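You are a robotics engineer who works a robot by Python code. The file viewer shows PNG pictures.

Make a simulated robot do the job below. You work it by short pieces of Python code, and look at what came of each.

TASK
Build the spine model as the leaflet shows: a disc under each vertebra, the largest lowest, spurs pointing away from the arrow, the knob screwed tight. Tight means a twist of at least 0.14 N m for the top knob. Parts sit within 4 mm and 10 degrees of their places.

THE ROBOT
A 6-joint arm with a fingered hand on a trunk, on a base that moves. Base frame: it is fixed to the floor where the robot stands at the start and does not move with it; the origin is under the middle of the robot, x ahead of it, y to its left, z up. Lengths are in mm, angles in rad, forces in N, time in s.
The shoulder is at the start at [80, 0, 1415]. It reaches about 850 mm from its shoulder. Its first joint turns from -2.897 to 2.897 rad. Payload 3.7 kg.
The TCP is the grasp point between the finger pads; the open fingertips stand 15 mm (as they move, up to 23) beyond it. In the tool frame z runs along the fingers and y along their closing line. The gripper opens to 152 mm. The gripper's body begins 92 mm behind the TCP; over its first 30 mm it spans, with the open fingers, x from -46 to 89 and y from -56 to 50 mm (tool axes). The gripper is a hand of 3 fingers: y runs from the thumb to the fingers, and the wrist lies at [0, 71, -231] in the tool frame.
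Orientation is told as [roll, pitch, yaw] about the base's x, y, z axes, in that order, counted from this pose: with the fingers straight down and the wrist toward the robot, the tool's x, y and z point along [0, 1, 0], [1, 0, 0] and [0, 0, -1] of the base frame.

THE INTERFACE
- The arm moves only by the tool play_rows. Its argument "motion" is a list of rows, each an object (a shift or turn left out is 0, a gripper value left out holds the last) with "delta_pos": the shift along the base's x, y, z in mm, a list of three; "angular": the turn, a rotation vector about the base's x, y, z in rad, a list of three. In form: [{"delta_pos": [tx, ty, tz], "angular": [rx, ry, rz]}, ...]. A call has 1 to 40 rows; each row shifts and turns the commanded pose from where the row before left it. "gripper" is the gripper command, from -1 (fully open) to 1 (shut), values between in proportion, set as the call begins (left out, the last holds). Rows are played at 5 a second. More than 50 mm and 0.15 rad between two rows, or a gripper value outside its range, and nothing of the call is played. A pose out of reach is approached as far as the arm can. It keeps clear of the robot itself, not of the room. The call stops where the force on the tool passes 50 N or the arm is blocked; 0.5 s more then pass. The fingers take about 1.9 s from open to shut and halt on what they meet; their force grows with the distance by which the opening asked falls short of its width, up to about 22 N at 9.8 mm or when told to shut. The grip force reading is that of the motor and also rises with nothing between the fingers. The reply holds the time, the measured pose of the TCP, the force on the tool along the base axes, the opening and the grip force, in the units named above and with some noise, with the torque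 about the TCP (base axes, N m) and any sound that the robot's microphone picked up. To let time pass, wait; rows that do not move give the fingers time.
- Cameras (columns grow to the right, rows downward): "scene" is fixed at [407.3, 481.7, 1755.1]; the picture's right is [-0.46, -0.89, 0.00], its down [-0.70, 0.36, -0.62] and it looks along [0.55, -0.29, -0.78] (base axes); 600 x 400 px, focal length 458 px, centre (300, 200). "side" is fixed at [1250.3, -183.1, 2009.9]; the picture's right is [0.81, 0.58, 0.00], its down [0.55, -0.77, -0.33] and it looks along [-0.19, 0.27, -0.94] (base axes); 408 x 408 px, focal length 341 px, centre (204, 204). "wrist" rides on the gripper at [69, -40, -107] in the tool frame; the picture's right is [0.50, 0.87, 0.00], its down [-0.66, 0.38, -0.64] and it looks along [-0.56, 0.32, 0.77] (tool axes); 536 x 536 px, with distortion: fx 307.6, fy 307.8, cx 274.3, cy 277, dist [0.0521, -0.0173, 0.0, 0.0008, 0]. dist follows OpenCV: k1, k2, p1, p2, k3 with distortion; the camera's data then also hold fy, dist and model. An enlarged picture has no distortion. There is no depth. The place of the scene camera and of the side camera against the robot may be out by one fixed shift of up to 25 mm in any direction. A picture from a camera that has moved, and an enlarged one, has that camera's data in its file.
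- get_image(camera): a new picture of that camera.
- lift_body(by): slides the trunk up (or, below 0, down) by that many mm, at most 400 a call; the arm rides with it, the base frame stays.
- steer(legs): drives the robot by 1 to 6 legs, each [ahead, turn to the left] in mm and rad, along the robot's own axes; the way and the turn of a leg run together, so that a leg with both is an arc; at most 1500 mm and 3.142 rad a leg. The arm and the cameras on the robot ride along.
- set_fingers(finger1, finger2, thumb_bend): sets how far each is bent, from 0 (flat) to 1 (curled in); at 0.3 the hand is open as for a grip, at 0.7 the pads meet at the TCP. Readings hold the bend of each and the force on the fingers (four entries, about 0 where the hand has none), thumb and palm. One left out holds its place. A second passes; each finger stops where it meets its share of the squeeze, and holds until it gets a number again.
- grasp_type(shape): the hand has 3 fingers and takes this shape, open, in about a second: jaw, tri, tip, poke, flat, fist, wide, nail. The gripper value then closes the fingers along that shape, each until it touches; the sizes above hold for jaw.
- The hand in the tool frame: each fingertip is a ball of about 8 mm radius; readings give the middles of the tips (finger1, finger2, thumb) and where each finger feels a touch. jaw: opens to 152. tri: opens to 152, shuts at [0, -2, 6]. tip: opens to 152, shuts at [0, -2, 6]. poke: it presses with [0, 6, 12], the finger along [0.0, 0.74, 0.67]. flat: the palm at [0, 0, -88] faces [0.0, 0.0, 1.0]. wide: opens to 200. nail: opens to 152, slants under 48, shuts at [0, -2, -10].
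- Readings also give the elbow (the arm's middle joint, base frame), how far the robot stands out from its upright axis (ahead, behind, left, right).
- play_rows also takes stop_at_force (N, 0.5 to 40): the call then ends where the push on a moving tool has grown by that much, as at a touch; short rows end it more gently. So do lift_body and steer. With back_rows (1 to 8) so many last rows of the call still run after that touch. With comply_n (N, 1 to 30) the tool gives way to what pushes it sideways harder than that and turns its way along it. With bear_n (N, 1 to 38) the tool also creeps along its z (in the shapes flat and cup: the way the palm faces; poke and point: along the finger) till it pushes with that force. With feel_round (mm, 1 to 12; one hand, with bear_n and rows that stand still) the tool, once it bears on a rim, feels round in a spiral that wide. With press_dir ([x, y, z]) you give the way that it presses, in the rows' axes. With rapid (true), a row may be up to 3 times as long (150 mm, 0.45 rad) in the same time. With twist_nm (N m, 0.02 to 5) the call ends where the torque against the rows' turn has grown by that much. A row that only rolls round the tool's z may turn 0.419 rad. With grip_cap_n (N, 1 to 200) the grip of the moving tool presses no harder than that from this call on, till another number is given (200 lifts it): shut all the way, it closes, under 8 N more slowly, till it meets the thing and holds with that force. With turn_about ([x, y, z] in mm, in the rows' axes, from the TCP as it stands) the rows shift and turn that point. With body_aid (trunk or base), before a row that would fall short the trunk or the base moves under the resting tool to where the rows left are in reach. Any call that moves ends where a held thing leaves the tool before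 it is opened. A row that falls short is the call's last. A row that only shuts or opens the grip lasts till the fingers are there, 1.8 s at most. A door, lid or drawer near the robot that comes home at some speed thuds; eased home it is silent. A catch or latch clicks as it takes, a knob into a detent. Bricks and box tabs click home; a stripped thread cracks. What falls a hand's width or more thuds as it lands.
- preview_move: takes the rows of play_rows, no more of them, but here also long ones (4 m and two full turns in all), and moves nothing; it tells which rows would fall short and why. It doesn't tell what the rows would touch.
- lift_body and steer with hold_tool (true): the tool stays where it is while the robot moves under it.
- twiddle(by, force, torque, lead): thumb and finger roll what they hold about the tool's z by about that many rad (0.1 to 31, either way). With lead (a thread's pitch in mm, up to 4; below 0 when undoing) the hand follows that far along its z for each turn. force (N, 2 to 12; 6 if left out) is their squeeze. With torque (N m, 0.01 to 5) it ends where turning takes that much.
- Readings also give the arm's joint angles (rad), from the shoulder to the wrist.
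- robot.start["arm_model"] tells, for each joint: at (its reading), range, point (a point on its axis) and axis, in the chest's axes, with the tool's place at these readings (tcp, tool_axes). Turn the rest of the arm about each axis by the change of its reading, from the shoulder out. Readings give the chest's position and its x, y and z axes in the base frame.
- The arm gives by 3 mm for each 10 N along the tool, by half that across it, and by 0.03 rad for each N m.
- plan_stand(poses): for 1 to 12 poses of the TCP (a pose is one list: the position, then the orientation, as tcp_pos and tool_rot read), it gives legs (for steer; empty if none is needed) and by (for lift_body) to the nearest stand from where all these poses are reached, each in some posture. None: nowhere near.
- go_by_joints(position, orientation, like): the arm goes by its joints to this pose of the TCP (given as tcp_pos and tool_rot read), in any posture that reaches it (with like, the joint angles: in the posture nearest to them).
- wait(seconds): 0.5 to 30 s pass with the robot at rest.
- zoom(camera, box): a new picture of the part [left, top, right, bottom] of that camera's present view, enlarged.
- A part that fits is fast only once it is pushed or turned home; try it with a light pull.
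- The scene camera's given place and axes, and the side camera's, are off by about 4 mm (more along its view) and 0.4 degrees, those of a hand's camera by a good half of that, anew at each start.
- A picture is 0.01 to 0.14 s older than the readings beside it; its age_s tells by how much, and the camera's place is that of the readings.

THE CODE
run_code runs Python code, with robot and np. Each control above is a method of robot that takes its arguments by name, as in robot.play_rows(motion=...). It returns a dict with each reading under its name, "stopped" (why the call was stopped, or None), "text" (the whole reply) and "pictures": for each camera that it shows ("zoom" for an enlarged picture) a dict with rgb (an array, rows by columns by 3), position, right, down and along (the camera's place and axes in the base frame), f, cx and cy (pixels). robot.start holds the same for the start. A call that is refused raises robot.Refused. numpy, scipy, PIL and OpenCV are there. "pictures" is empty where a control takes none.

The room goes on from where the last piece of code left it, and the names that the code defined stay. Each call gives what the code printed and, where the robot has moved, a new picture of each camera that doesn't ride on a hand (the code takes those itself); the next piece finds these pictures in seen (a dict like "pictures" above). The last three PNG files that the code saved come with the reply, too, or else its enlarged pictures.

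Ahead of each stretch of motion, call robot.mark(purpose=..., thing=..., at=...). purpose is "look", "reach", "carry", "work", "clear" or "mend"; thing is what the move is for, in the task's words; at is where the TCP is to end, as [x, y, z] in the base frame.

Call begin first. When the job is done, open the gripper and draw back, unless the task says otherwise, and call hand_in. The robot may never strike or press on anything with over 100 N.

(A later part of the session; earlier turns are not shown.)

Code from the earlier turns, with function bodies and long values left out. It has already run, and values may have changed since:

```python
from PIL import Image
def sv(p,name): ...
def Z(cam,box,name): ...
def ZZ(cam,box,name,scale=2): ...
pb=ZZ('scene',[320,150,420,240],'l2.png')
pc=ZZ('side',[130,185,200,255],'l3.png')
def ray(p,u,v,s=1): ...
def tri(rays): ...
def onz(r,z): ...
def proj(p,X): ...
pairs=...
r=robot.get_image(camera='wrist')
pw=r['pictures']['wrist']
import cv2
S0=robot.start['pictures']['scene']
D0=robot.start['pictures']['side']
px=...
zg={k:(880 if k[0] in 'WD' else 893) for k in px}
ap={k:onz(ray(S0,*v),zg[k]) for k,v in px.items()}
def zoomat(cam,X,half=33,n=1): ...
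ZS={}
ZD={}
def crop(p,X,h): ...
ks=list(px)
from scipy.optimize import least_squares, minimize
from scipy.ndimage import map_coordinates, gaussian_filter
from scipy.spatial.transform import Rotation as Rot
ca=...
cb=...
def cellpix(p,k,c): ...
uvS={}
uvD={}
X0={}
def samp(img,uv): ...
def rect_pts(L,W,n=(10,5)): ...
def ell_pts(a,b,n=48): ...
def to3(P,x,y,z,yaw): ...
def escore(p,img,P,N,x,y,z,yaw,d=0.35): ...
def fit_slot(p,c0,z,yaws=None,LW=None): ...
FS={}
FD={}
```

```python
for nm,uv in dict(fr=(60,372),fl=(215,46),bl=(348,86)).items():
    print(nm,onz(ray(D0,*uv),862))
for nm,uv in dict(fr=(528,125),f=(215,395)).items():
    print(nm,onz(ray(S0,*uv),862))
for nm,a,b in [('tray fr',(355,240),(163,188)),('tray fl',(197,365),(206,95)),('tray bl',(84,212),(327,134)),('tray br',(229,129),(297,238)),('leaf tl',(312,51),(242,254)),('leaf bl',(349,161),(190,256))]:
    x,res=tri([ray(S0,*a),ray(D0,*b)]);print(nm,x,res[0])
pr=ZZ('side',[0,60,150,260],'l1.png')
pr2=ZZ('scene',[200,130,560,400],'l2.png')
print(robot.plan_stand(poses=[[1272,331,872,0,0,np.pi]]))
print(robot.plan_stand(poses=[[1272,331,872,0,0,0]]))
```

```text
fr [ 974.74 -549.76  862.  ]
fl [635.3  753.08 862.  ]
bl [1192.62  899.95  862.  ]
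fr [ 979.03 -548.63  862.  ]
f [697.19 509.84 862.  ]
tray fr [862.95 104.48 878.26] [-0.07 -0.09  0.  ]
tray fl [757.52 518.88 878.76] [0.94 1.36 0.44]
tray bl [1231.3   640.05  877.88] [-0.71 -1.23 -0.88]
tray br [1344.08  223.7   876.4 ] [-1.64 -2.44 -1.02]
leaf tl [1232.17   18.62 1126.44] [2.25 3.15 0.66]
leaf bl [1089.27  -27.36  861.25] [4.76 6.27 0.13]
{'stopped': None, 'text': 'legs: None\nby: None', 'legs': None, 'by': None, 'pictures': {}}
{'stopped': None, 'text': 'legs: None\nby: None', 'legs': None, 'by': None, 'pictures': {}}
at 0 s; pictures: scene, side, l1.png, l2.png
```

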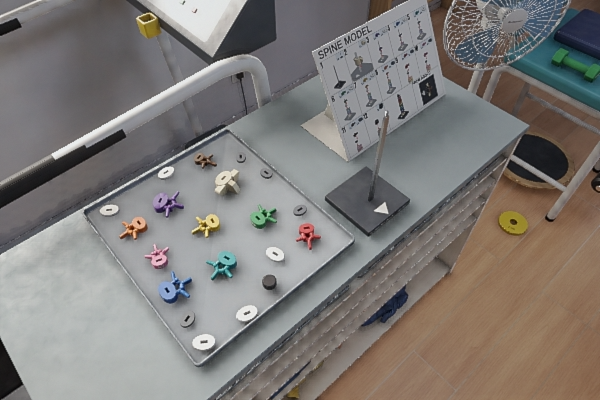

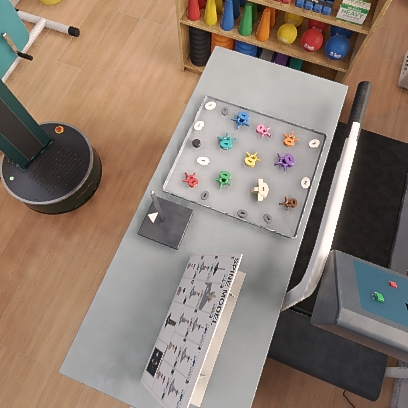

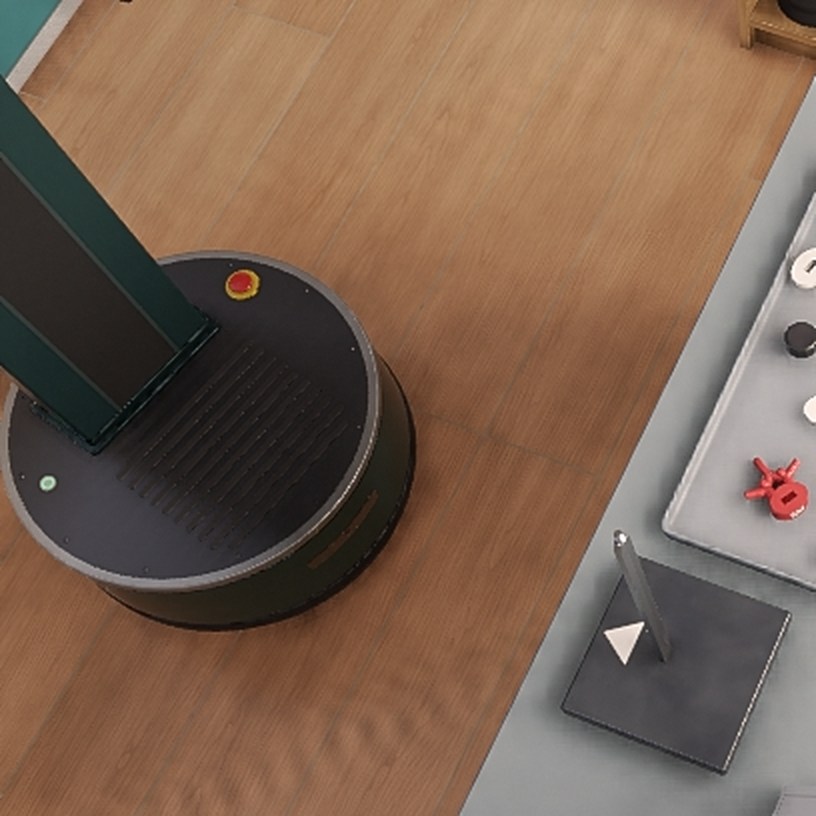

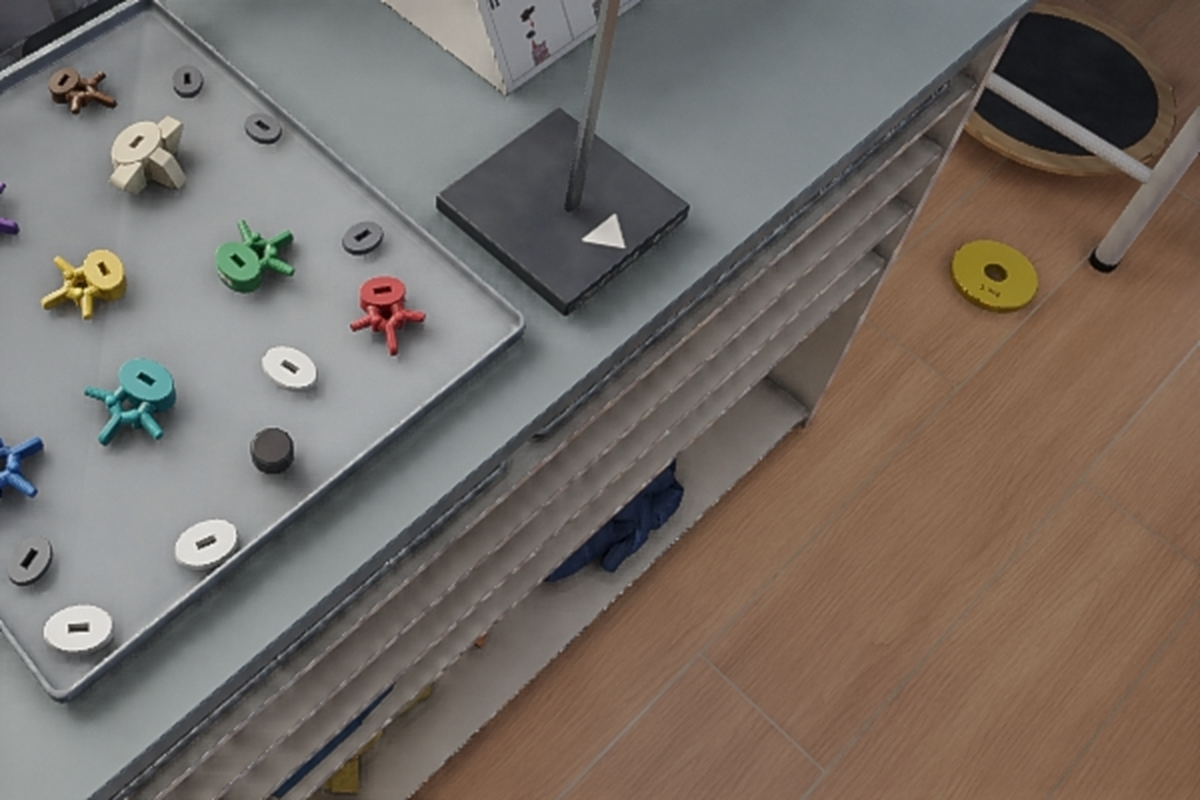

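```python
wz=ZZ('wrist',[300,140,460,300],'l1.png')
sz=ZZ('scene',[420,170,560,300],'l2.png')
dz=ZZ('side',[270,70,408,330],'l3.png')
print({k:v for k,v in wz.items() if k!='rgb'})
```

```text
{'position': array([ 401.1, -338.3, 1158.3]), 'right': array([0.87, 0.5 , 0.  ]), 'down': array([ 0.38, -0.66,  0.64]), 'along': array([ 0.32, -0.56, -0.76]), 'f': 1040.1, 'cx': -83.6, 'cy': 458.4, 'age_s': 0.025}
at 0 s; pictures: l1.png, l2.png, l3.png
```

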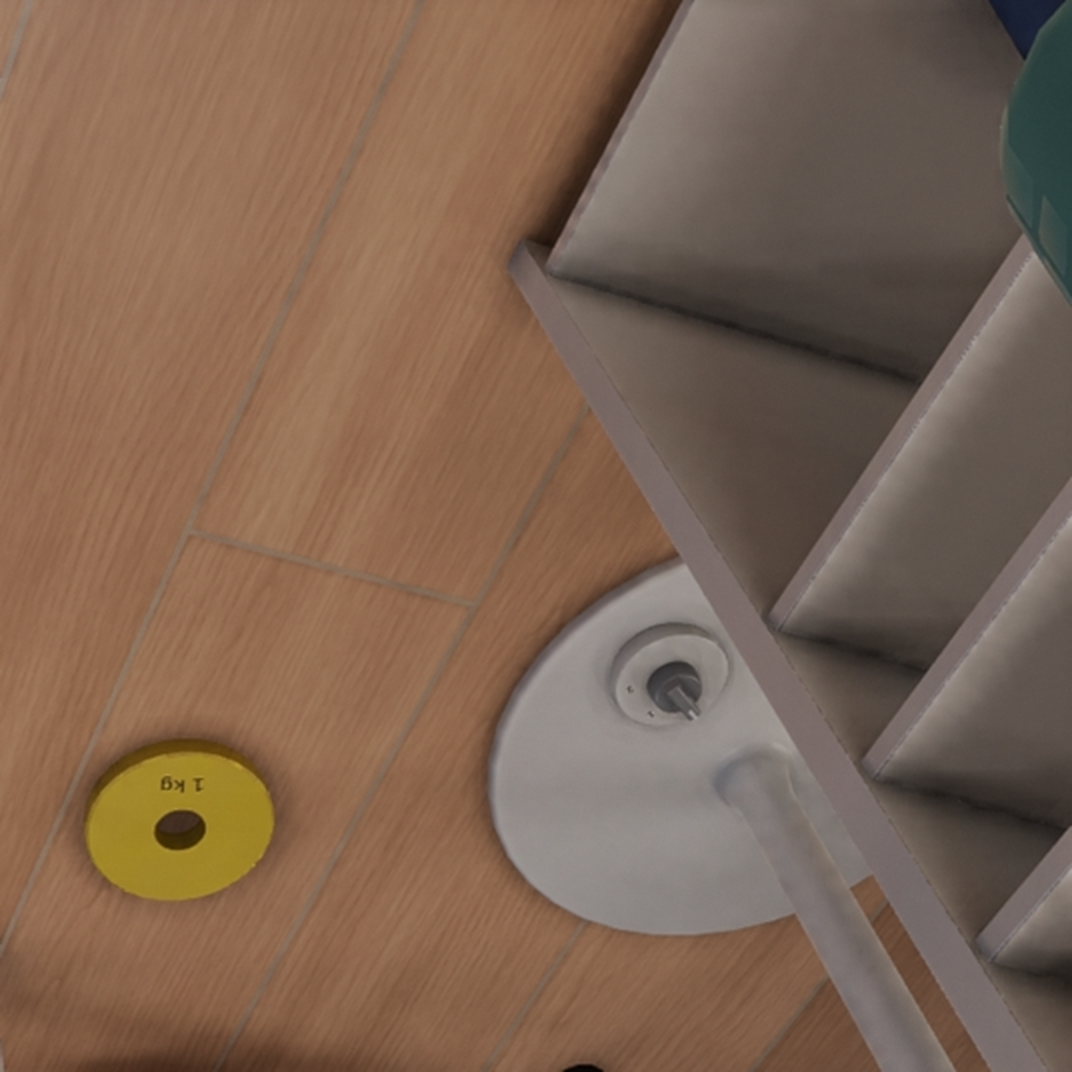

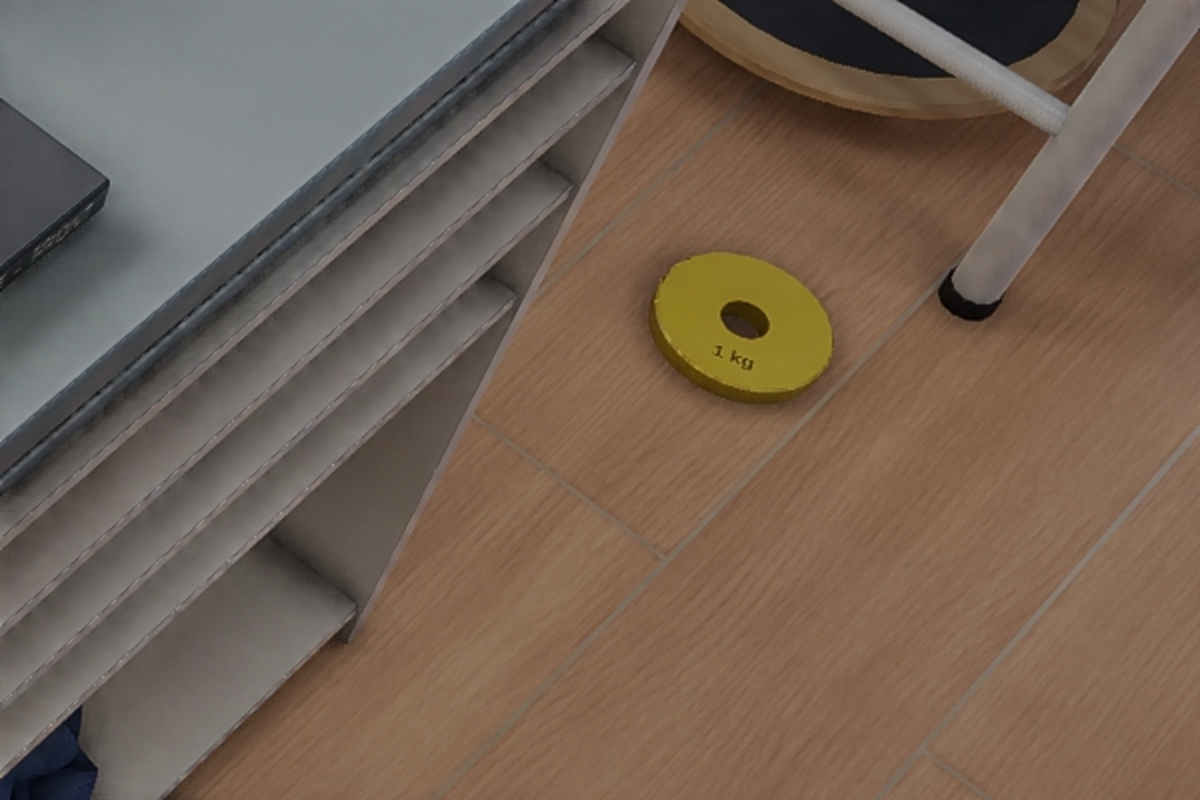

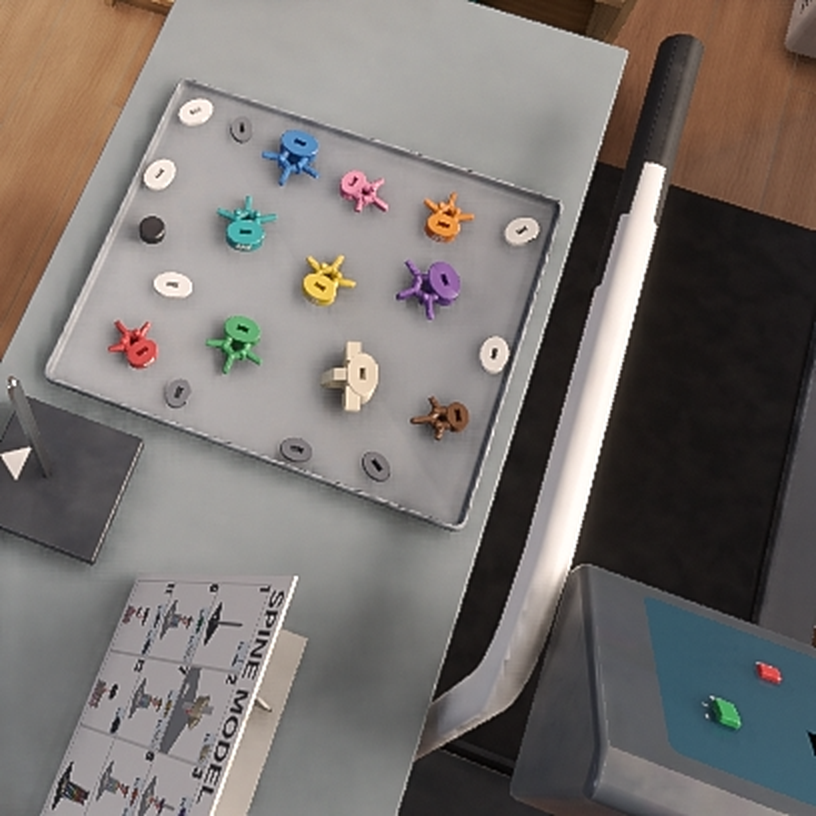

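```python
nT=np.array([np.cos(np.radians(14.6)),np.sin(np.radians(14.6)),0]); tT=np.array([-nT[1],nT[0],0])
def nt(X): return np.array([X@nT,X@tT,X[2]])
for nm,a,b,z in [('floor joint',(189,533),(666,558),0),('disc',(180,829),(745,318),18),('foot',(524,240),(346,642),0),('board',(551,272),(357,607),60),('b2',(778,630),(514,295),400),('b3',(874,778),(571,186),500),('b4',(992,962),(634,63),600)]:
    A=onz(ray(wz,*a,2),z);B=onz(ray(sz,*b,2),z)
    x,res=tri([ray(wz,*a,2),ray(sz,*b,2)])
    print(nm,A,B,A-B,'tri',nt(x),res[0]*2)
x,res=tri([ray(S0,54,156),ray(dz,655,166,2)]);print('rail',nt(x),res[0])
for k in ks: print(k,nt(X0[k]))
```

```text
floor joint [ 926.48 -797.82    0.  ] [ 929.38 -789.09    0.  ] [-2.9  -8.73  0.  ] tri [  703.41 -1017.5    -24.69] [ 0.77 -0.37  0.49]
disc [1051.16 -981.98   18.  ] [1056.82 -976.7    18.  ] [-5.66 -5.28  0.  ] tri [  779.61 -1231.81    -5.11] [-0.77  0.55 -0.75]
foot [ 979.42 -548.33    0.  ] [ 980.86 -540.97    0.  ] [-1.44 -7.36  0.  ] tri [ 816.16 -782.    -16.49] [ 1.14 -0.49  0.66]
board [ 974.61 -543.72   60.  ] [ 979.38 -530.07   60.  ] [ -4.77 -13.65   0.  ] tri [ 820.17 -781.39   28.17] [ 0.88 -0.4   0.53]
b2 [ 991.04 -551.39  400.  ] [ 989.91 -545.92  400.  ] [ 1.14 -5.47  0.  ] tri [ 822.74 -784.81  393.87] [ 2.05 -1.5   2.02]
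b3 [ 997.13 -553.42  500.  ] [ 991.69 -550.35  500.  ] [ 5.44 -3.07  0.  ] tri [ 821.79 -783.64  501.88] [ 2.54 -2.25  3.03]
b4 [1006.76 -557.11  600.  ] [ 995.09 -556.48  600.  ] [11.66 -0.63  0.  ] tri [ 821.5  -783.26  609.95] [ 2.67 -3.04  4.09]
rail [1415.41  295.26 1011.32] [0.34 0.64 0.54]
W1 [1320.56  258.9   872.4 ]
W2 [1333.12   91.64  873.3 ]
W3 [955.94  40.34 873.68]
W4 [886.33 174.58 873.2 ]
W5 [895.18 275.57 872.94]
D1 [957.92 272.75 873.56]
D2 [1247.8   -85.74  873.82]
D3 [1158.88  -99.8   873.67]
D4 [1011.7   -84.7   874.23]
sac [1198.81    2.49  897.07]
purple [1251.59  154.64  885.95]
blue [1033.49  271.02  885.88]
teal [1013.59  130.45  885.16]
green [1053.46   11.13  883.87]
yellow [1119.67   95.08  882.4 ]
orange [1230.28  226.15  882.51]
red [956.79 -55.88 882.46]
pink [1112.38  243.99  880.12]
brown [1314.43    0.33  880.22]
knob [909.15  94.88 884.9 ]
at 0 s; pictures: none, as the robot has not moved
```

```python
tip0=np.array([941.1,10.8,1162.4])
RS=zoomat('scene',tip0-[0,0,15],33,4); RD=zoomat('side',tip0-[0,0,15],34,4)
def show(p,X,h,name,sc=5,pts=None):
    u,v=proj(p,X).astype(int)
    im=np.pad(np.asarray(p['rgb'],np.float32),((h,h),(h,h),(0,0)))[v:v+2*h,u:u+2*h]
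    im=cv2.resize(im,None,fx=sc,fy=sc,interpolation=cv2.INTER_CUBIC).clip(0,255).astype(np.uint8).copy()
    if pts is not None:
        for q in proj(p,pts): cv2.circle(im,(int((q[0]-u+h)*sc),int((q[1]-v+h)*sc)),1,(255,0,0),-1)
    if name: Image.fromarray(im).save(name)
    return im,(u-h,v-h)
a,oa=show(RS,tip0-[0,0,15],60,None,6);b,ob=show(RD,tip0-[0,0,15],60,None,6)
Image.fromarray(np.hstack([a,b])).save('a.png');print(oa,ob)
def fit_ell(p,q,z,a0,b0):
    img=gaussian_filter(np.asarray(p['rgb'],np.float32),(0.7,0.7,0))
    def sc(ab):
        P,N=ell_pts(*ab)
        a,b=escore(p,img,P,N,q[0],q[1],z,q[2],0.3)
        return -np.mean(np.linalg.norm(a-b,axis=1)**0.5)
    best=min(([a,b] for a in np.arange(12,27,0.4) for b in np.arange(9,19,0.4) if 1.2<a/b<1.6),key=sc)
    return minimize(sc,best,method='Nelder-Mead').x
AB={}
for k in ks[:-1]:
    e1=fit_ell(ZS[k],FS[k],X0[k][2],20,14);e2=fit_ell(ZD[k],FD[k],X0[k][2],20,14);AB[k]=(e1+e2)/2
    print(k,e1*2,e2*2)
```

```text
(np.int64(242), np.int64(140)) (np.int64(145), np.int64(145))
W1 [43.6  30.87] [44.04 31.05]
W2 [43.79 30.86] [43.71 31.29]
W3 [44.02 30.6 ] [43.93 30.77]
W4 [44.  30.8] [44.3  30.67]
W5 [43.82 30.88] [44.21 30.53]
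D1 [34.15 25.97] [34.38 26.01]
D2 [34.56 25.71] [34.29 26.05]
D3 [34.29 25.79] [34.17 26.19]
D4 [34.41 25.97] [34.67 27.15]
sac [49.21 34.17] [48.83 34.86]
purple [47.95 33.11] [50.21 33.31]
blue [45.5  31.92] [44.99 32.58]
teal [43.05 31.07] [43.45 31.22]
green [41.03 30.19] [43.61 30.22]
yellow [39.41 28.79] [39.38 29.17]
orange [37.09 27.5 ] [37.46 27.72]
red [36.38 26.14] [35.38 25.99]
pink [33.57 25.27] [33.17 26.35]
brown [30.65 24.09] [31.59 24.04]
at 0 s; pictures: a.png
```

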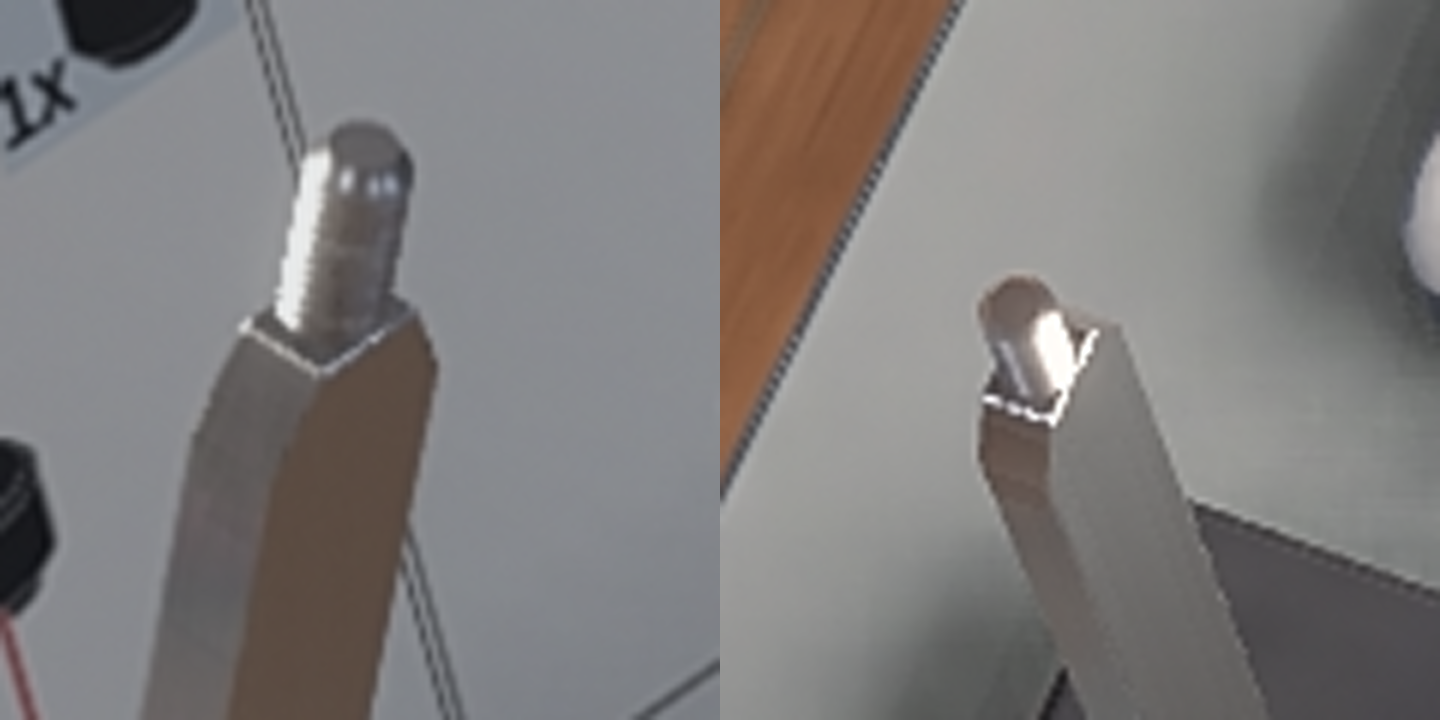

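```python
def uA(u,v): return (oa[0]+u/6,oa[1]+v/6)
def uB(u,v): return (ob[0]+(u-720)/6,ob[1]+v/6)
obs=[]
def add(pS,uS,pD,uD): obs.append((ray(pS,*uS)[1],ray(pD,*uD)[1]))
for k in ks[:-1]:
    z=X0[k][2]
    add(ZS[k],proj(ZS[k],[*FS[k][:2],z]),ZD[k],proj(ZD[k],[*FD[k][:2],z]))
add(RS,uA(366,146),RD,uB(1018,301))
for k,(a,b) in pairs.items(): add(pb,np.array(a)/2,pc,np.array(b)/2)
oS=np.array(S0['position']);oD=np.array(D0['position'])
def allpts(q):
    R1=Rot.from_rotvec(q[0:3]).as_matrix();R2=Rot.from_rotvec(q[6:9]).as_matrix()
    X=[];E=[]
    for a,b in obs:
        x,res=tri([(oS+q[3:6],R1@a),(oD+q[9:12],R2@b)]);X.append(x)
        nn=np.cross(R1@a,R2@b);nn/=np.linalg.norm(nn);E.append(2*res[0]@nn)
    return np.array(X),np.array(E)
def resid(q):
    X,E=allpts(q)
    return np.r_[E/0.3,(X[:9,2]-X[:9,2].mean())/0.3,q[0:3]/0.005,q[6:9]/0.005,q[3:6]/3,q[9:12]/3]
rr=least_squares(resid,np.zeros(12),loss='soft_l1');qc=rr.x
XX,E=allpts(qc);print(np.degrees(qc[0:3]),qc[3:6],np.degrees(qc[6:9]),qc[9:12]);print(E);print(XX)
def fix(p,cam):
    q=qc[0:6] if cam=='scene' else qc[6:12]
    R=Rot.from_rotvec(q[:3]).as_matrix();o=dict(p)
    for k in('right','down','along'):o[k]=R@np.array(p[k])
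    o['position']=np.array(p['position'])+q[3:6];return o
rs=fix(RS,'scene');rd=fix(RD,'side')
tip=XX[19]
# shoulder corners
x,res=tri([ray(rs,*uA(415,315)),ray(rd,*uB(987,400))]);print('front right',x-tip,res[0]);zsh=x[2]
for nm,uv in(('bl',(243,327)),('fl',(320,374)),('fr',(415,315))): print(nm,nt(onz(ray(rs,*uA(*uv)),zsh)-tip))
for nm,uv in(('fr',(987,400)),('br',(1053,418)),('bl',(1095,333))): print(nm,nt(onz(ray(rd,*uB(*uv)),zsh)-tip))
x,res=tri([ray(rs,*uA(437,368)),ray(rd,*uB(980,465))]);print('taper end fr',nt(x-tip),res[0])
x,res=tri([ray(rs,*uA(193,440)),ray(rd,*uB(1120,327))]);print('taper end bl',nt(x-tip),res[0])
```

```text
[ 0.25  0.07 -0.2 ] [-1.05 -1.3   0.43] [-0.06 -0.06 -0.1 ] [ 1.05  1.3  -0.43]
[-0.11 -0.01 -0.1   0.03 -0.01 -0.04  0.12  0.21 -0.18  0.07  0.02  0.03  0.02 -0.12  0.05 -0.05  0.2   0.03 -0.04  0.01 -0.3  -0.2  -0.25  0.01
  0.62  0.3 ]
[[1216.    584.34  868.  ]
 [1270.19  425.03  867.95]
 [ 915.93  280.62  868.07]
 [ 814.32  394.06  868.05]
 [ 797.9   494.34  867.92]
 [ 860.14  507.68  867.85]
 [1231.51  231.45  867.92]
 [1148.2   195.23  868.05]
 [1001.4   173.31  867.85]
 [1161.41  304.82  892.02]
 [1175.38  465.84  881.04]
 [ 934.08  524.3   880.2 ]
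 [ 949.49  383.04  879.66]
 [1018.06  277.14  878.86]
 [1060.64  374.71  878.34]
 [1136.33  530.07  877.55]
 [ 940.12  187.58  876.91]
 [1016.23  518.11  876.13]
 [1274.24  332.03  875.46]
 [ 940.72   10.26 1158.27]
 [1040.34  -40.6   875.18]
 [1003.81  101.48  875.63]
 [ 898.15  -77.06  875.5 ]
 [ 885.42   -4.2   877.74]
 [ 907.95   22.09  877.64]
 [ 918.09  -16.92  877.5 ]]
front right [ -1.44  -4.66 -12.73] [ 0.1   0.12 -0.01]
bl [  3.22   3.62 -12.73]
fl [ -2.12   3.4  -12.73]
fr [ -2.45  -4.04 -12.73]
fr [ -2.7   -4.23 -12.73]
br [  2.53  -3.78 -12.73]
bl [  2.71   3.65 -12.73]
taper end fr [ -2.56  -7.39 -18.48] [ 0.14  0.18 -0.01]
taper end bl [  2.72   6.74 -18.68] [ 0.12  0.15 -0.01]
at 0 s; pictures: none, as the robot has not moved
```

```python
ZSf={k:fix(ZS[k],'scene') for k in ks}; ZDf={k:fix(ZD[k],'side') for k in ks}
PART={}
spur={'sac':-149,'purple':-128,'blue':-79,'teal':120,'green':-76,'yellow':92,'orange':104,'red':162,'pink':-2,'brown':-140}
for i,k in enumerate(ks[:-1]):
    z=XX[i][2]
    a=fit_slot(ZSf[k],XX[i],z,yaws=[FS[k][2]],LW=(14.3,6.3))[0]; b=fit_slot(ZDf[k],XX[i],z,yaws=[FD[k][2]],LW=(14.3,6.3))[0]
    ang=np.degrees(0.6*a[2]+0.4*b[2])-90   # short axis
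    if k in spur: ang+=180*np.round((spur[k]-ang)/180)
    PART[k]=dict(c=np.array([*(a[:2]+b[:2])/2,z]),ang=ang,ab=AB[k])
    print(k,PART[k]['c'],round(ang,1),a[:2]-b[:2])
x,res=tri([ray(ZSf['knob'],*uvS['knob']),ray(ZDf['knob'],*uvD['knob'])]);PART['knob']=dict(c=x,ang=0,ab=np.array([15,15]));print(x)
def topview(p,c,ang,z,h=55,s=4):
    g=(np.arange(2*h*s)+.5)/s-h
    U,V=np.meshgrid(g,-g)   # U right (part's right), V up = spur direction
    a=np.radians(ang)
    X=np.stack([c[0]+V*np.cos(a)+U*np.sin(a),c[1]+V*np.sin(a)-U*np.cos(a),np.full_like(U,z)],-1)
    im=samp(np.asarray(p['rgb'],np.float32),proj(p,X)).clip(0,255).astype(np.uint8).copy()
    for t in range(-50,51,10):
        for w in range(-50,51,10): cv2.circle(im,(int((t+h)*s),int((h-w)*s)),1,(0,0,0) if (t or w) else (255,255,255),-1)
    return im
ims=[topview(ZDf[k],PART[k]['c'],PART[k]['ang'],PART[k]['c'][2]-3) for k in ['sac','purple','green','orange','pink','brown']]
Image.fromarray(np.vstack([np.hstack(ims[:3]),np.hstack(ims[3:])])).save('a.png')
ims=[topview(ZSf[k],PART[k]['c'],PART[k]['ang'],PART[k]['c'][2]-3) for k in ['sac','purple','green','orange','pink','brown']]
Image.fromarray(np.vstack([np.hstack(ims[:3]),np.hstack(ims[3:])])).save('b.png')
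```

```text
W1 [1215.96  584.36  868.  ] -23.7 [ 0.14 -0.07]
W2 [1270.16  425.05  867.95] 18.2 [ 0.11 -0.14]
W3 [915.9  280.62 868.07] -62.6 [ 0.04 -0.08]
W4 [814.27 394.07 868.05] -2.0 [0.07 0.04]
W5 [797.87 494.34 867.92] -23.7 [ 0.12 -0.04]
D1 [860.06 507.67 867.85] 35.1 [ 0.17 -0.06]
D2 [1231.52  231.44  867.92] 68.7 [0.17 0.05]
D3 [1148.24  195.26  868.05] -71.0 [0.12 0.08]
D4 [1001.16  173.28  867.85] 11.5 [ 0.37 -0.1 ]
sac [1161.38  304.82  892.02] -149.3 [ 0.17 -0.01]
purple [1175.35  465.83  881.04] -128.3 [0.13 0.  ]
blue [934.03 524.3  880.2 ] -79.5 [ 0.15 -0.06]
teal [949.48 383.05 879.66] 119.2 [ 0.12 -0.03]
green [1017.91  277.11  878.86] -77.0 [ 0.24 -0.09]
yellow [1060.62  374.71  878.34] 92.5 [0.15 0.01]
orange [1136.33  530.08  877.55] 104.2 [ 0.01 -0.07]
red [940.1  187.58 876.91] 161.9 [0.18 0.1 ]
pink [1016.2   518.12  876.13] -2.9 [0.14 0.01]
brown [1274.22  332.04  875.46] -141.0 [ 0.08 -0.08]
[856.67 322.27 879.45]
at 0 s; pictures: a.png, b.png
```

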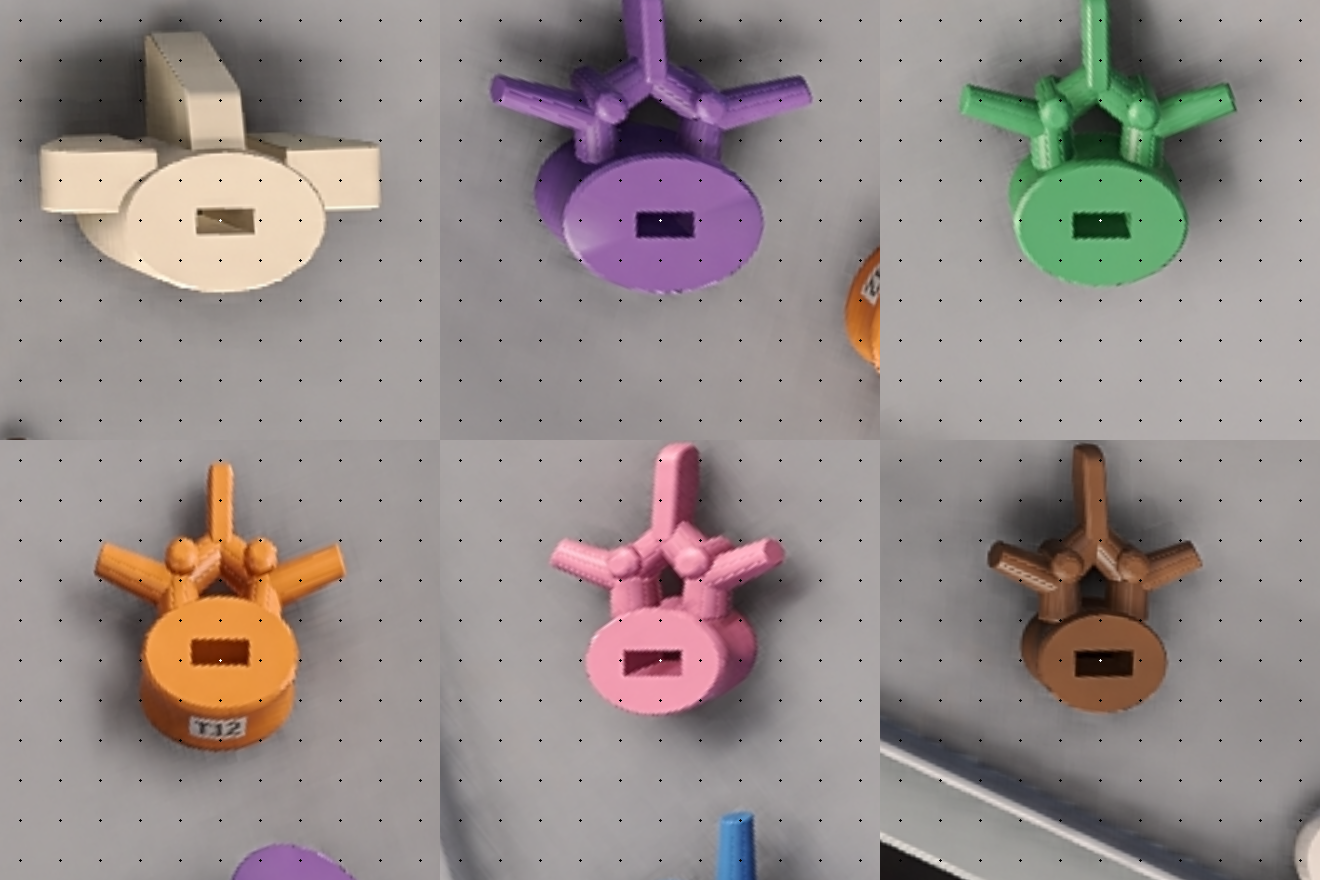

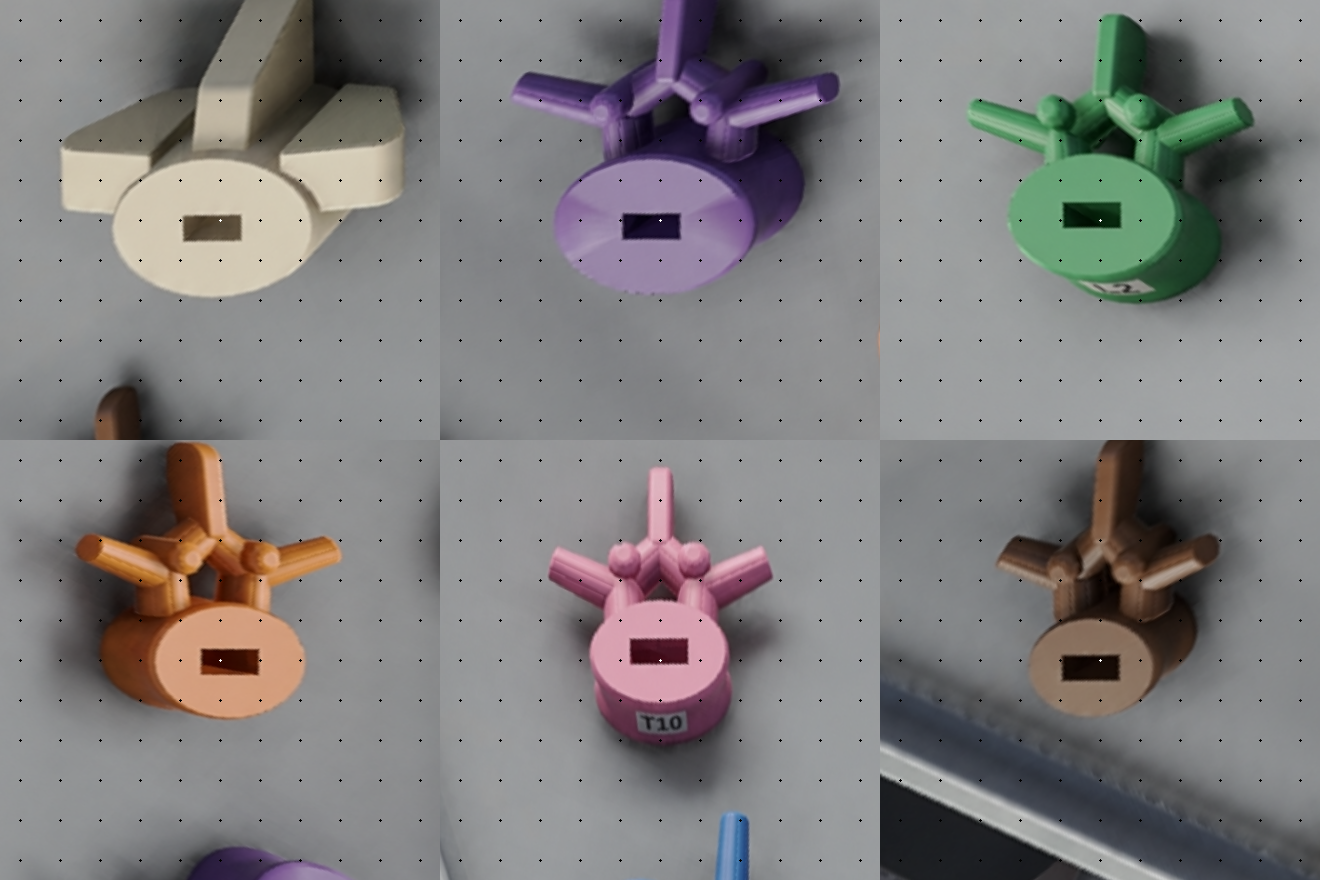

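```python
AM=robot.start['arm_model']
q0=np.array(AM['at']);JP=np.array(AM['point']);JA=np.array(AM['axis']);JR=np.array(AM['range'])
T0p=np.array(AM['tcp']);T0R=np.array(AM['tool_axes']).T
R0=np.array([[0,1,0],[1,0,0],[0,0,-1.]]).T
act=[0,1,3,4,5,6]
def rodr(a,t):
    K=np.array([[0,-a[2],a[1]],[a[2],0,-a[0]],[-a[1],a[0],0]]);return np.eye(3)+np.sin(t)*K+(1-np.cos(t))*K@K
JAn=[a/np.linalg.norm(a) if np.linalg.norm(a)>0 else a for a in JA]
def fk(q,full=False):
    R=np.eye(3);p=np.zeros(3);ax=[];pt=[]
    for i in act:
        a=R@JAn[i];c=R@JP[i]+p;ax.append(a);pt.append(c)
        Ri=rodr(a,q[i]-q0[i]);R=Ri@R;p=Ri@(p-c)+c
    P=R@T0p+p;RR=R@T0R
    return (P,RR,np.array(ax),np.array(pt)) if full else (P,RR)
def ik(P,R,q,it=60,lim=True):
    q=np.array(q,float)
    for i in range(it):
        p,r,ax,pt=fk(q,True)
        e=np.r_[P-p,200*Rot.from_matrix(R@r.T).as_rotvec()]
        if np.linalg.norm(e)<0.05:break
        J=np.vstack([np.cross(ax,p-pt).T,200*ax.T])
        dq=J.T@np.linalg.solve(J@J.T+(4+0.02*e@e)*np.eye(6),e)
        q[act]+=np.clip(dq,-.4,.4)
        if lim:q=np.clip(q,JR[:,0],JR[:,1])
    return q,np.linalg.norm(e)
def Ryaw(psi,lean=0,ldir=0):
    R=rodr([0,0,1],np.radians(psi))@R0
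    if lean:
        d=np.radians(ldir);R=rodr([np.sin(d),-np.cos(d),0],np.radians(lean))@R   # fingers lean toward ldir
    return R
def chest(X,R,base):
    x,y,h,z=base;Rb=rodr([0,0,1],h)
    return Rb.T@(np.array(X)-[x,y,z]),Rb.T@R
print(Ryaw(0,10,0)[:,2])
def mkbase(n,t,h,z): c=n*nT+t*tT; return (c[0],c[1],np.radians(h),z)
def sweep(X,base,lean=0):
    out=[]
    q=np.array([0,1.0,0,1.2,0,-0.5,0])
    for psi in range(0,360,20):
        P,R=chest(X,Ryaw(psi),base)
        sols=[]
        for s in ([0,-1.0,0],[0,-1,2.5],[0,-1,-2.5],[1.5,-1,1],[-1.5,-1,-1],[1.5,-1,-1.5],[-1.5,-1,1.5],[0,.5,0],[2.5,.5,0],[-2.5,.5,0]):
            qq,e=ik(P,R,[-np.arctan2(P[1],P[0]-80),.8,0,1.2,*s])
            if e<.5 and not any(np.abs(qq-u).max()<.05 for u in sols):sols.append(qq)
        print(psi,[u[act].round(2).tolist() for u in sols])
B=mkbase(545,90,14.6,1200)
print('rod');sweep(tip+[0,0,15],B)
print('yellow');sweep(PART['yellow']['c'],B)
```

```text
[ 0.17  0.   -0.98]
rod
0 []
20 []
40 []
60 []
80 []
100 []
120 []
140 []
160 []
180 []
200 []
220 []
240 []
260 []
280 []
300 []
320 []
340 []
yellow
0 []
20 []
40 []
60 []
80 []
100 []
120 [[-0.15, 0.74, 1.5, -0.78, -2.01, -2.12]]
140 [[-0.14, 0.68, 1.63, -0.64, -1.87, -2.39]]
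160 [[-0.1, 0.64, 1.73, -0.44, -1.78, -2.66]]
180 [[-0.05, 0.61, 1.78, -0.2, -1.72, -2.93]]
200 []
220 [[0.06, 0.62, 1.76, 0.32, -1.74, 2.8]]
240 [[0.1, 0.66, 1.68, 0.54, -1.82, 2.53]]
260 [[0.13, 0.71, 1.57, 0.72, -1.93, 2.26]]
280 []
300 []
320 []
340 []
at 0 s; pictures: none, as the robot has not moved
```

```python
SH=JP[1].copy();EL=JP[3].copy();WR=JP[5].copy()
L1=np.linalg.norm(EL-SH);L2=np.linalg.norm(WR-EL)
az0=np.arctan2(*(WR-SH)[1::-1]);pit=lambda v:np.arctan2(v[2],np.hypot(v[0],v[1]))
p1_0=pit(EL-SH);p2_0=pit(WR-EL)
Wt=T0R.T@(WR-T0p);print(Wt,L1,L2)
a5,a6,a7=JAn[4],JAn[5],JAn[6]
def wrap(a): return (a+np.pi)%(2*np.pi)-np.pi
def sangle(ax,u,v):
    u=u-ax*(ax@u);v=v-ax*(ax@v);return np.arctan2(ax@np.cross(u,v),u@v)
def aik(P,R):
    """elbow-down, j6<0 solution; returns q, reach margin (mm)"""
    W=P+R@Wt-SH;d=np.linalg.norm(W);m=L1+L2-d
    dd=min(d,L1+L2-1e-6)
    if dd<abs(L1-L2)+1: return None,-1
    az=np.arctan2(W[1],W[0]);pl=pit(W)
    A=np.arccos((L1**2+dd**2-L2**2)/(2*L1*dd));Bq=np.arccos((L2**2+dd**2-L1**2)/(2*L2*dd))
    q=q0.copy();q[0]=wrap(q0[0]-(az-az0));q[1]=q0[1]+(pl-A-p1_0);q[3]=q0[3]+(A+Bq)-(p2_0-p1_0)
    Ra=rodr(JAn[0],q[0]-q0[0])@rodr(JAn[1],q[1]-q0[1])@rodr(JAn[3],q[3]-q0[3])
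    M=Ra.T@R@T0R.T
    h=M@a7;q[5]=-np.arccos(np.clip(h@a5,-1,1))
    R6=rodr(a6,q[5]-q0[5]);q[4]=wrap(q0[4]+sangle(a5,R6@a7,h))
    R56=rodr(a5,q[4]-q0[4])@R6
    q[6]=wrap(q0[6]+sangle(a7,a6,R56.T@M@a6))
    return q,m
P,R=chest(PART['yellow']['c'],Ryaw(140),B);q,m=aik(P,R);print(q,m,fk(q)[0]-P,np.abs(fk(q)[1]-R).max())
def margin(X,R,base):
    q,m=aik(*chest(X,R,base))
    if q is None:return -9,None
    mm=np.minimum(q-JR[:,0],JR[:,1]-q)[act]
    return min(mm.min(),m/100),q
for n,t in[(545,30),(545,60),(545,90),(545,120),(545,160),(545,200),(545,240),(480,0),(480,60),(480,120),(420,0),(420,60),(420,120),(380,0),(380,60),(340,0)]:
    s=''
    for psi in np.arange(14.6,374,10):
        m=min(margin(np.r_[tip[:2],z],Ryaw(psi),mkbase(n,t,14.6,1475))[0] for z in(1190,1140))
        s+=('.' if m<0 else str(min(9,int(m/0.03))))+('|' if int(round(psi-4.6))%120==0 else '')
    print(n,t,s)
```

```text
[  -0.06   70.72 -230.59] 343.0200431461695 264.1209760696791
[-0.14  0.68  0.    1.63 -0.64 -1.87 -2.39] 138.96235799485925 [-0.05 -0.01 -0.09] 3.9860296196176e-05
545 30 ............|............|............|
545 60 ............|............|............|
545 90 ...........0|...00.......|............|
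545 120 .........012|...210......|............|
545 160 .......02342|..04321.....|............|
545 200 ......135651|..266431....|............|
545 240 ....13578950|..4897531...|............|
480 0 ............|............|............|
480 60 ..........01|2...221.....|............|
480 120 ........1345|1..154310...|............|
420 0 ..........02|33...2320...|............|
420 60 ........0245|61..155420..|............|
420 120 ......024689|4..04976420.|............|
380 0 .........134|551..265420.|............|
380 60 .......02468|83..1587531.|............|
340 0 ........1357|872..2687541|............|
at 0 s; pictures: none, as the robot has not moved
```

```python
def mch(m): return '.' if m<0 else str(min(9,int(m/0.03)))
ts=np.arange(-500,401,20)
for psi in(14.6,134.6,254.6,74.6,194.6):
    print('psi',psi,' t from -500 to 400')
    for n in(545,500,460,420,380,340,300,260):
        print(n,''.join(mch(min(margin(np.r_[tip[:2],z],Ryaw(psi),mkbase(n,t,14.6,1478))[0] for z in(1188,1145)))+('|' if t%100==80 else '') for t in ts))
```

```text
psi 14.6  t from -500 to 400
545 .....|.....|.....|.....|.....|.....|.....|.....|.....|.
500 .....|.....|.....|.....|.....|.....|.....|.....|.....|.
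460 .....|.....|.....|.....|.....|.....|.....|.....|.....|.
420 .....|.....|.....|.....|.....|.....|.....|.....|.....|.
380 .....|.....|.....|.....|.....|.....|.....|.....|.....|.
340 .....|.....|.....|.....|.....|.....|.....|.....|.....|.
300 .....|.....|.....|.....|.....|.....|.....|.....|.....|.
260 .....|.....|.....|.....|.....|.....|.....|.....|.....|.
psi 134.6  t from -500 to 400
545 .....|.....|.....|.....|.....|.....|.....|.....|.....|.
500 .....|.....|.....|.....|.....|..011|1000.|.....|.....|.
460 .....|.....|.....|.....|....0|12343|32211|000..|.....|.
420 .....|.....|.....|.....|.0012|34565|54433|22211|.....|.
380 .....|.....|.....|...01|12345|67887|76655|5440.|.....|.
340 100..|.....|.0001|12234|45678|99999|99888|4....|.....|.
300 .3543|33333|33344|55667|88999|99999|9841.|.....|.....|.
260 ....1|36777|77788|89999|99999|99742|.....|.....|.....|.
psi 254.6  t from -500 to 400
545 .....|.....|.....|.....|.....|.....|.....|.....|.....|.
500 10...|.....|.....|.....|.....|.....|.....|.....|.....|.
460 3210.|.....|.....|.....|.....|.....|.....|.....|.....|.
420 54321|10...|.....|.....|.....|.....|.....|.....|.....|.
380 87654|32210|0....|.....|.....|.....|.00..|.....|.....|.
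340 99987|65543|32110|00...|.....|.0123|.....|.....|.....|.
300 99999|99876|65544|33333|33334|440..|.....|.....|.....|.
260 69999|99999|99988|77777|7742.|.....|.....|.....|.....|.
psi 74.6  t from -500 to 400
545 .....|.....|.....|.....|.....|.....|....0|23579|94...|.
500 .....|.....|.....|.....|.....|.....|...01|35796|1....|.
460 .....|.....|.....|.....|.....|.....|..013|5772.|.....|.
420 .....|.....|.....|.....|.....|.....|.0246|62...|.....|.
380 .....|.....|.....|.....|.....|....0|1353.|.....|.....|.
340 .....|.....|.....|.....|.....|..024|2....|.....|.....|.
300 .....|.....|.....|.....|....1|20...|.....|.....|.....|.
260 .....|.....|.....|.....|.....|.....|.....|.....|.....|.
psi 194.6  t from -500 to 400
545 .....|.....|.....|.....|.....|.....|..012|34679|93...|.
500 .....|.....|.....|.....|.....|...00|12345|67998|3....|.
460 2110.|.....|.....|.....|....0|01223|45678|99982|.....|.
420 54332|2110.|.....|....0|11223|34556|78999|9960.|.....|.
380 87764|3210.|.....|....0|12345|67899|99999|83...|.....|.
340 98765|4210.|.....|....0|12345|78999|99983|.....|.....|.
300 98765|43210|.....|....0|12356|78999|962..|.....|.....|.
260 89865|43210|.....|....0|13456|79963|.....|.....|.....|.
at 0 s; pictures: none, as the robot has not moved
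```

```python
FLOOR=860.
def pickm(k,psi,n,t,lean=0,h=14.6,zs=np.arange(1150,1480,25)):
    c=PART[k]['c'];zt=max(FLOOR+21,c[2]+5)
    b=mkbase(n,t,h,0);ld=np.degrees(np.arctan2(c[1]-b[1]-80*np.sin(b[2]),c[0]-b[0]-80*np.cos(b[2])))
    R=Ryaw(psi,lean,ld)
    best=(-9,0)
    for z in zs:
        m=margin(np.r_[c[:2],zt],R,mkbase(n,t,h,z))[0]
        if m>best[0]:best=(m,z)
    return best
ts=np.arange(-100,301,20)
V=['sac','purple','blue','teal','green','yellow','orange','red','pink','brown']
def placem(psi,n,t): return min(margin(np.r_[tip[:2],z],Ryaw(psi),mkbase(n,t,14.6,1478))[0] for z in(1188,1145))
ns=(545,510,480,450,420,390,360,330,300)
print('place')
for n in ns: print(n,'   '.join(''.join(mch(placem(14.6+o,n,t))+('|' if t%100==80 else '') for t in ts) for o in(120,240)))
for k in V:
    print(k,[round((PART[k]['ang']+o)%360) for o in(120,240,0)])
    for n in ns:
        s='   '.join(''.join(mch(pickm(k,PART[k]['ang']+o,n,t)[0])+('|' if t%100==80 else '') for t in ts) for o in(120,240,0))
        if set(s)-set('. |'):print(n,s)
```

```text
place
545 .....|.....|.....|.....|.   .....|.....|.....|.....|.
510 .....|..011|000..|.....|.   .....|.....|.....|.....|.
480 .....|.0132|21100|0....|.   .....|.....|.....|.....|.
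450 ....0|12344|33221|1000.|.   .....|.....|.....|.....|.
420 .0012|34565|54433|22211|.   .....|.....|.....|.....|.
390 12234|56777|66554|4432.|.   .....|.....|..1..|.....|.
360 34456|78998|87776|640..|.   .....|....0|2....|.....|.
330 56789|99999|99995|1....|.   00000|11231|.....|.....|.
300 88999|99999|9841.|.....|.   33334|440..|.....|.....|.
sac [331, 91, 211]
545 .....|.....|.....|.....|.   ...01|12233|33321|0....|.   13467|89999|99999|99996|2
510 .....|.....|.....|.....|.   .....|.....|.....|.....|.   12356|78999|99999|741..|.
480 .....|.....|.....|.....|.   .....|.....|.....|.....|.   12345|67788|75420|.....|.
450 .....|.....|.....|.....|.   .....|.....|.....|.....|.   .0011|100..|.....|.....|.
purple [352, 112, 232]
545 .....|.....|.....|.....|.   .....|.....|.....|.....|.   .0245|78999|99999|87642|0
blue [40, 160, 280]
545 .....|.....|..10.|12222|3   99999|99999|99999|99999|9   99999|99999|99999|99999|9
510 .....|.....|0.0..|000..|0   99999|99999|99999|99999|9   99999|99999|99999|99999|9
480 .....|.....|.....|.....|.   69999|99999|99999|99999|9   99999|99999|99999|99999|9
450 .....|.....|.....|.....|.   .3899|99999|99999|99999|9   79999|99999|99999|99999|9
420 .....|.....|.....|.....|.   ..048|99999|99999|99999|9   .1479|99999|99999|99999|9
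390 .....|.....|.....|.....|.   ....0|36999|99999|99999|9   ....1|35799|99999|98877|7
360 .....|.....|.....|.....|.   .....|..146|99999|99999|9   .....|....0|23444|54443|2
330 .....|.....|.....|.....|.   .....|.....|02467|99999|9   .....|.....|.....|.....|.
300 .....|.....|.....|.....|.   .....|.....|.....|.0122|2   .....|.....|.....|.....|.
teal [239, 359, 119]
545 79999|99999|99999|99999|9   22313|3210.|.....|.0110|0   79999|99999|99999|99999|9
510 99999|99999|99999|99999|9   01011|01211|00001|10..0|.   77999|99999|99999|99999|9
480 99999|99999|99999|99999|9   .0.1.|01...|.....|.0...|.   57799|99999|99999|99999|9
450 99999|99999|99999|99999|9   .....|.....|.....|.....|.   46779|99999|99999|99999|9
420 99999|99999|99999|99999|9   .....|.....|.....|.....|.   34568|89999|99999|99999|9
390 99999|99999|99999|99999|9   .....|.....|.....|.....|.   .2456|67899|99999|99999|9
360 99999|99999|99999|99999|9   .....|.....|.....|.....|.   ....2|45678|89999|99999|9
330 79999|99999|99999|99975|3   .....|.....|.....|.....|.   .....|...02|34556|66554|3
300 ..124|55667|66654|310..|.   .....|.....|.....|.....|.   .....|.....|.....|.....|.
green [43, 163, 283]
545 ..011|11223|22123|13132|1   99999|99999|99864|20...|.   99999|99999|99966|65342|1
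510 ...00|..001|10011|01100|.   99999|99999|99986|420..|.   99999|99999|97765|53221|.
480 .....|0..00|...0.|.00..|.   99999|99999|99998|6431.|.   99999|99988|87564|3321.|.
450 .....|.....|.....|.....|.   99999|99999|99997|64310|.   99999|99876|75533|210..|.
420 .....|.....|.....|.....|.   99999|99999|99987|64320|.   99988|77764|43321|.....|.
390 .....|.....|.....|.....|.   99999|99999|99987|65321|.   66665|54432|0....|.....|.
360 .....|.....|.....|.....|.   99999|99999|99876|54321|.   .....|.....|.....|.....|.
330 .....|.....|.....|.....|.   02345|66776|65432|0....|.   .....|.....|.....|.....|.
yellow [213, 333, 93]
545 ....0|24689|99999|99999|9   21112|100..|..0..|0....|.   00223|35566|67889|99999|9
510 ....1|45689|99999|99999|9   ...0.|00...|.....|.....|.   ..001|23345|66777|78888|8
480 ....1|35679|99999|99999|9   .....|.....|.....|.....|.   .....|01223|44555|56555|4
450 ...01|34678|99999|99999|9   .....|.....|.....|.....|.   .....|.....|...00|.....|.
420 ...01|34567|89999|99975|2   .....|.....|.....|.....|.   .....|.....|.....|.....|.
390 ...01|23456|66654|21...|.   .....|.....|.....|.....|.   .....|.....|.....|.....|.
orange [224, 344, 104]
545 ...01|23456|89999|99999|9   .....|.....|.....|.....|.   .....|.....|.....|.....|.
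510 .....|..134|56778|87765|4   .....|.....|.....|.....|.   .....|.....|.....|.....|.
red [282, 42, 162]
545 99998|76554|44445|64332|1   .....|....0|12346|86866|7   99999|99974|2....|.1357|8
510 99999|98777|77765|44210|.   .....|..012|34655|55455|4   99999|99986|31...|..124|6
480 99999|99999|87745|33220|.   10011|22344|24435|34432|2   99999|99997|531..|...13|5
450 99999|99999|67553|3321.|.   21111|23221|32232|23212|1   99999|99998|6420.|....1|2
420 99999|99987|75533|3200.|.   ...00|0.021|02020|010..|.   99999|99999|86420|.....|0
390 99999|98776|54421|00...|.   .....|...0.|.00..|.....|.   99999|99999|98643|1....|.
360 99999|87664|43210|.....|.   .....|.....|.....|.....|.   99999|99999|97643|10...|.
330 99987|65543|210..|.....|.   .....|.....|.....|.....|.   99999|99999|98643|21...|.
300 76655|4320.|.....|.....|.   .....|.....|.....|.....|.   99999|99999|87654|21...|.
pink [117, 237, 357]
545 ..013|35668|89999|99999|9   13468|99999|99999|99999|9   .....|.....|....0|.....|.
510 .....|12455|77999|99999|9   34568|99999|99999|99999|9   .....|.....|.....|.....|.
480 .....|..024|56678|99999|9   34567|99999|99999|99999|9   .....|.....|.....|.....|.
450 .....|.....|.1356|67889|9   .2567|89999|99999|99999|9   .....|.....|.....|.....|.
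420 .....|.....|.....|..012|2   ....1|35799|99999|99999|9   .....|.....|.....|.....|.
390 .....|.....|.....|.....|.   .....|....0|23344|44432|1   .....|.....|.....|.....|.
brown [339, 99, 219]
at 0 s; pictures: none, as the robot has not moved
```

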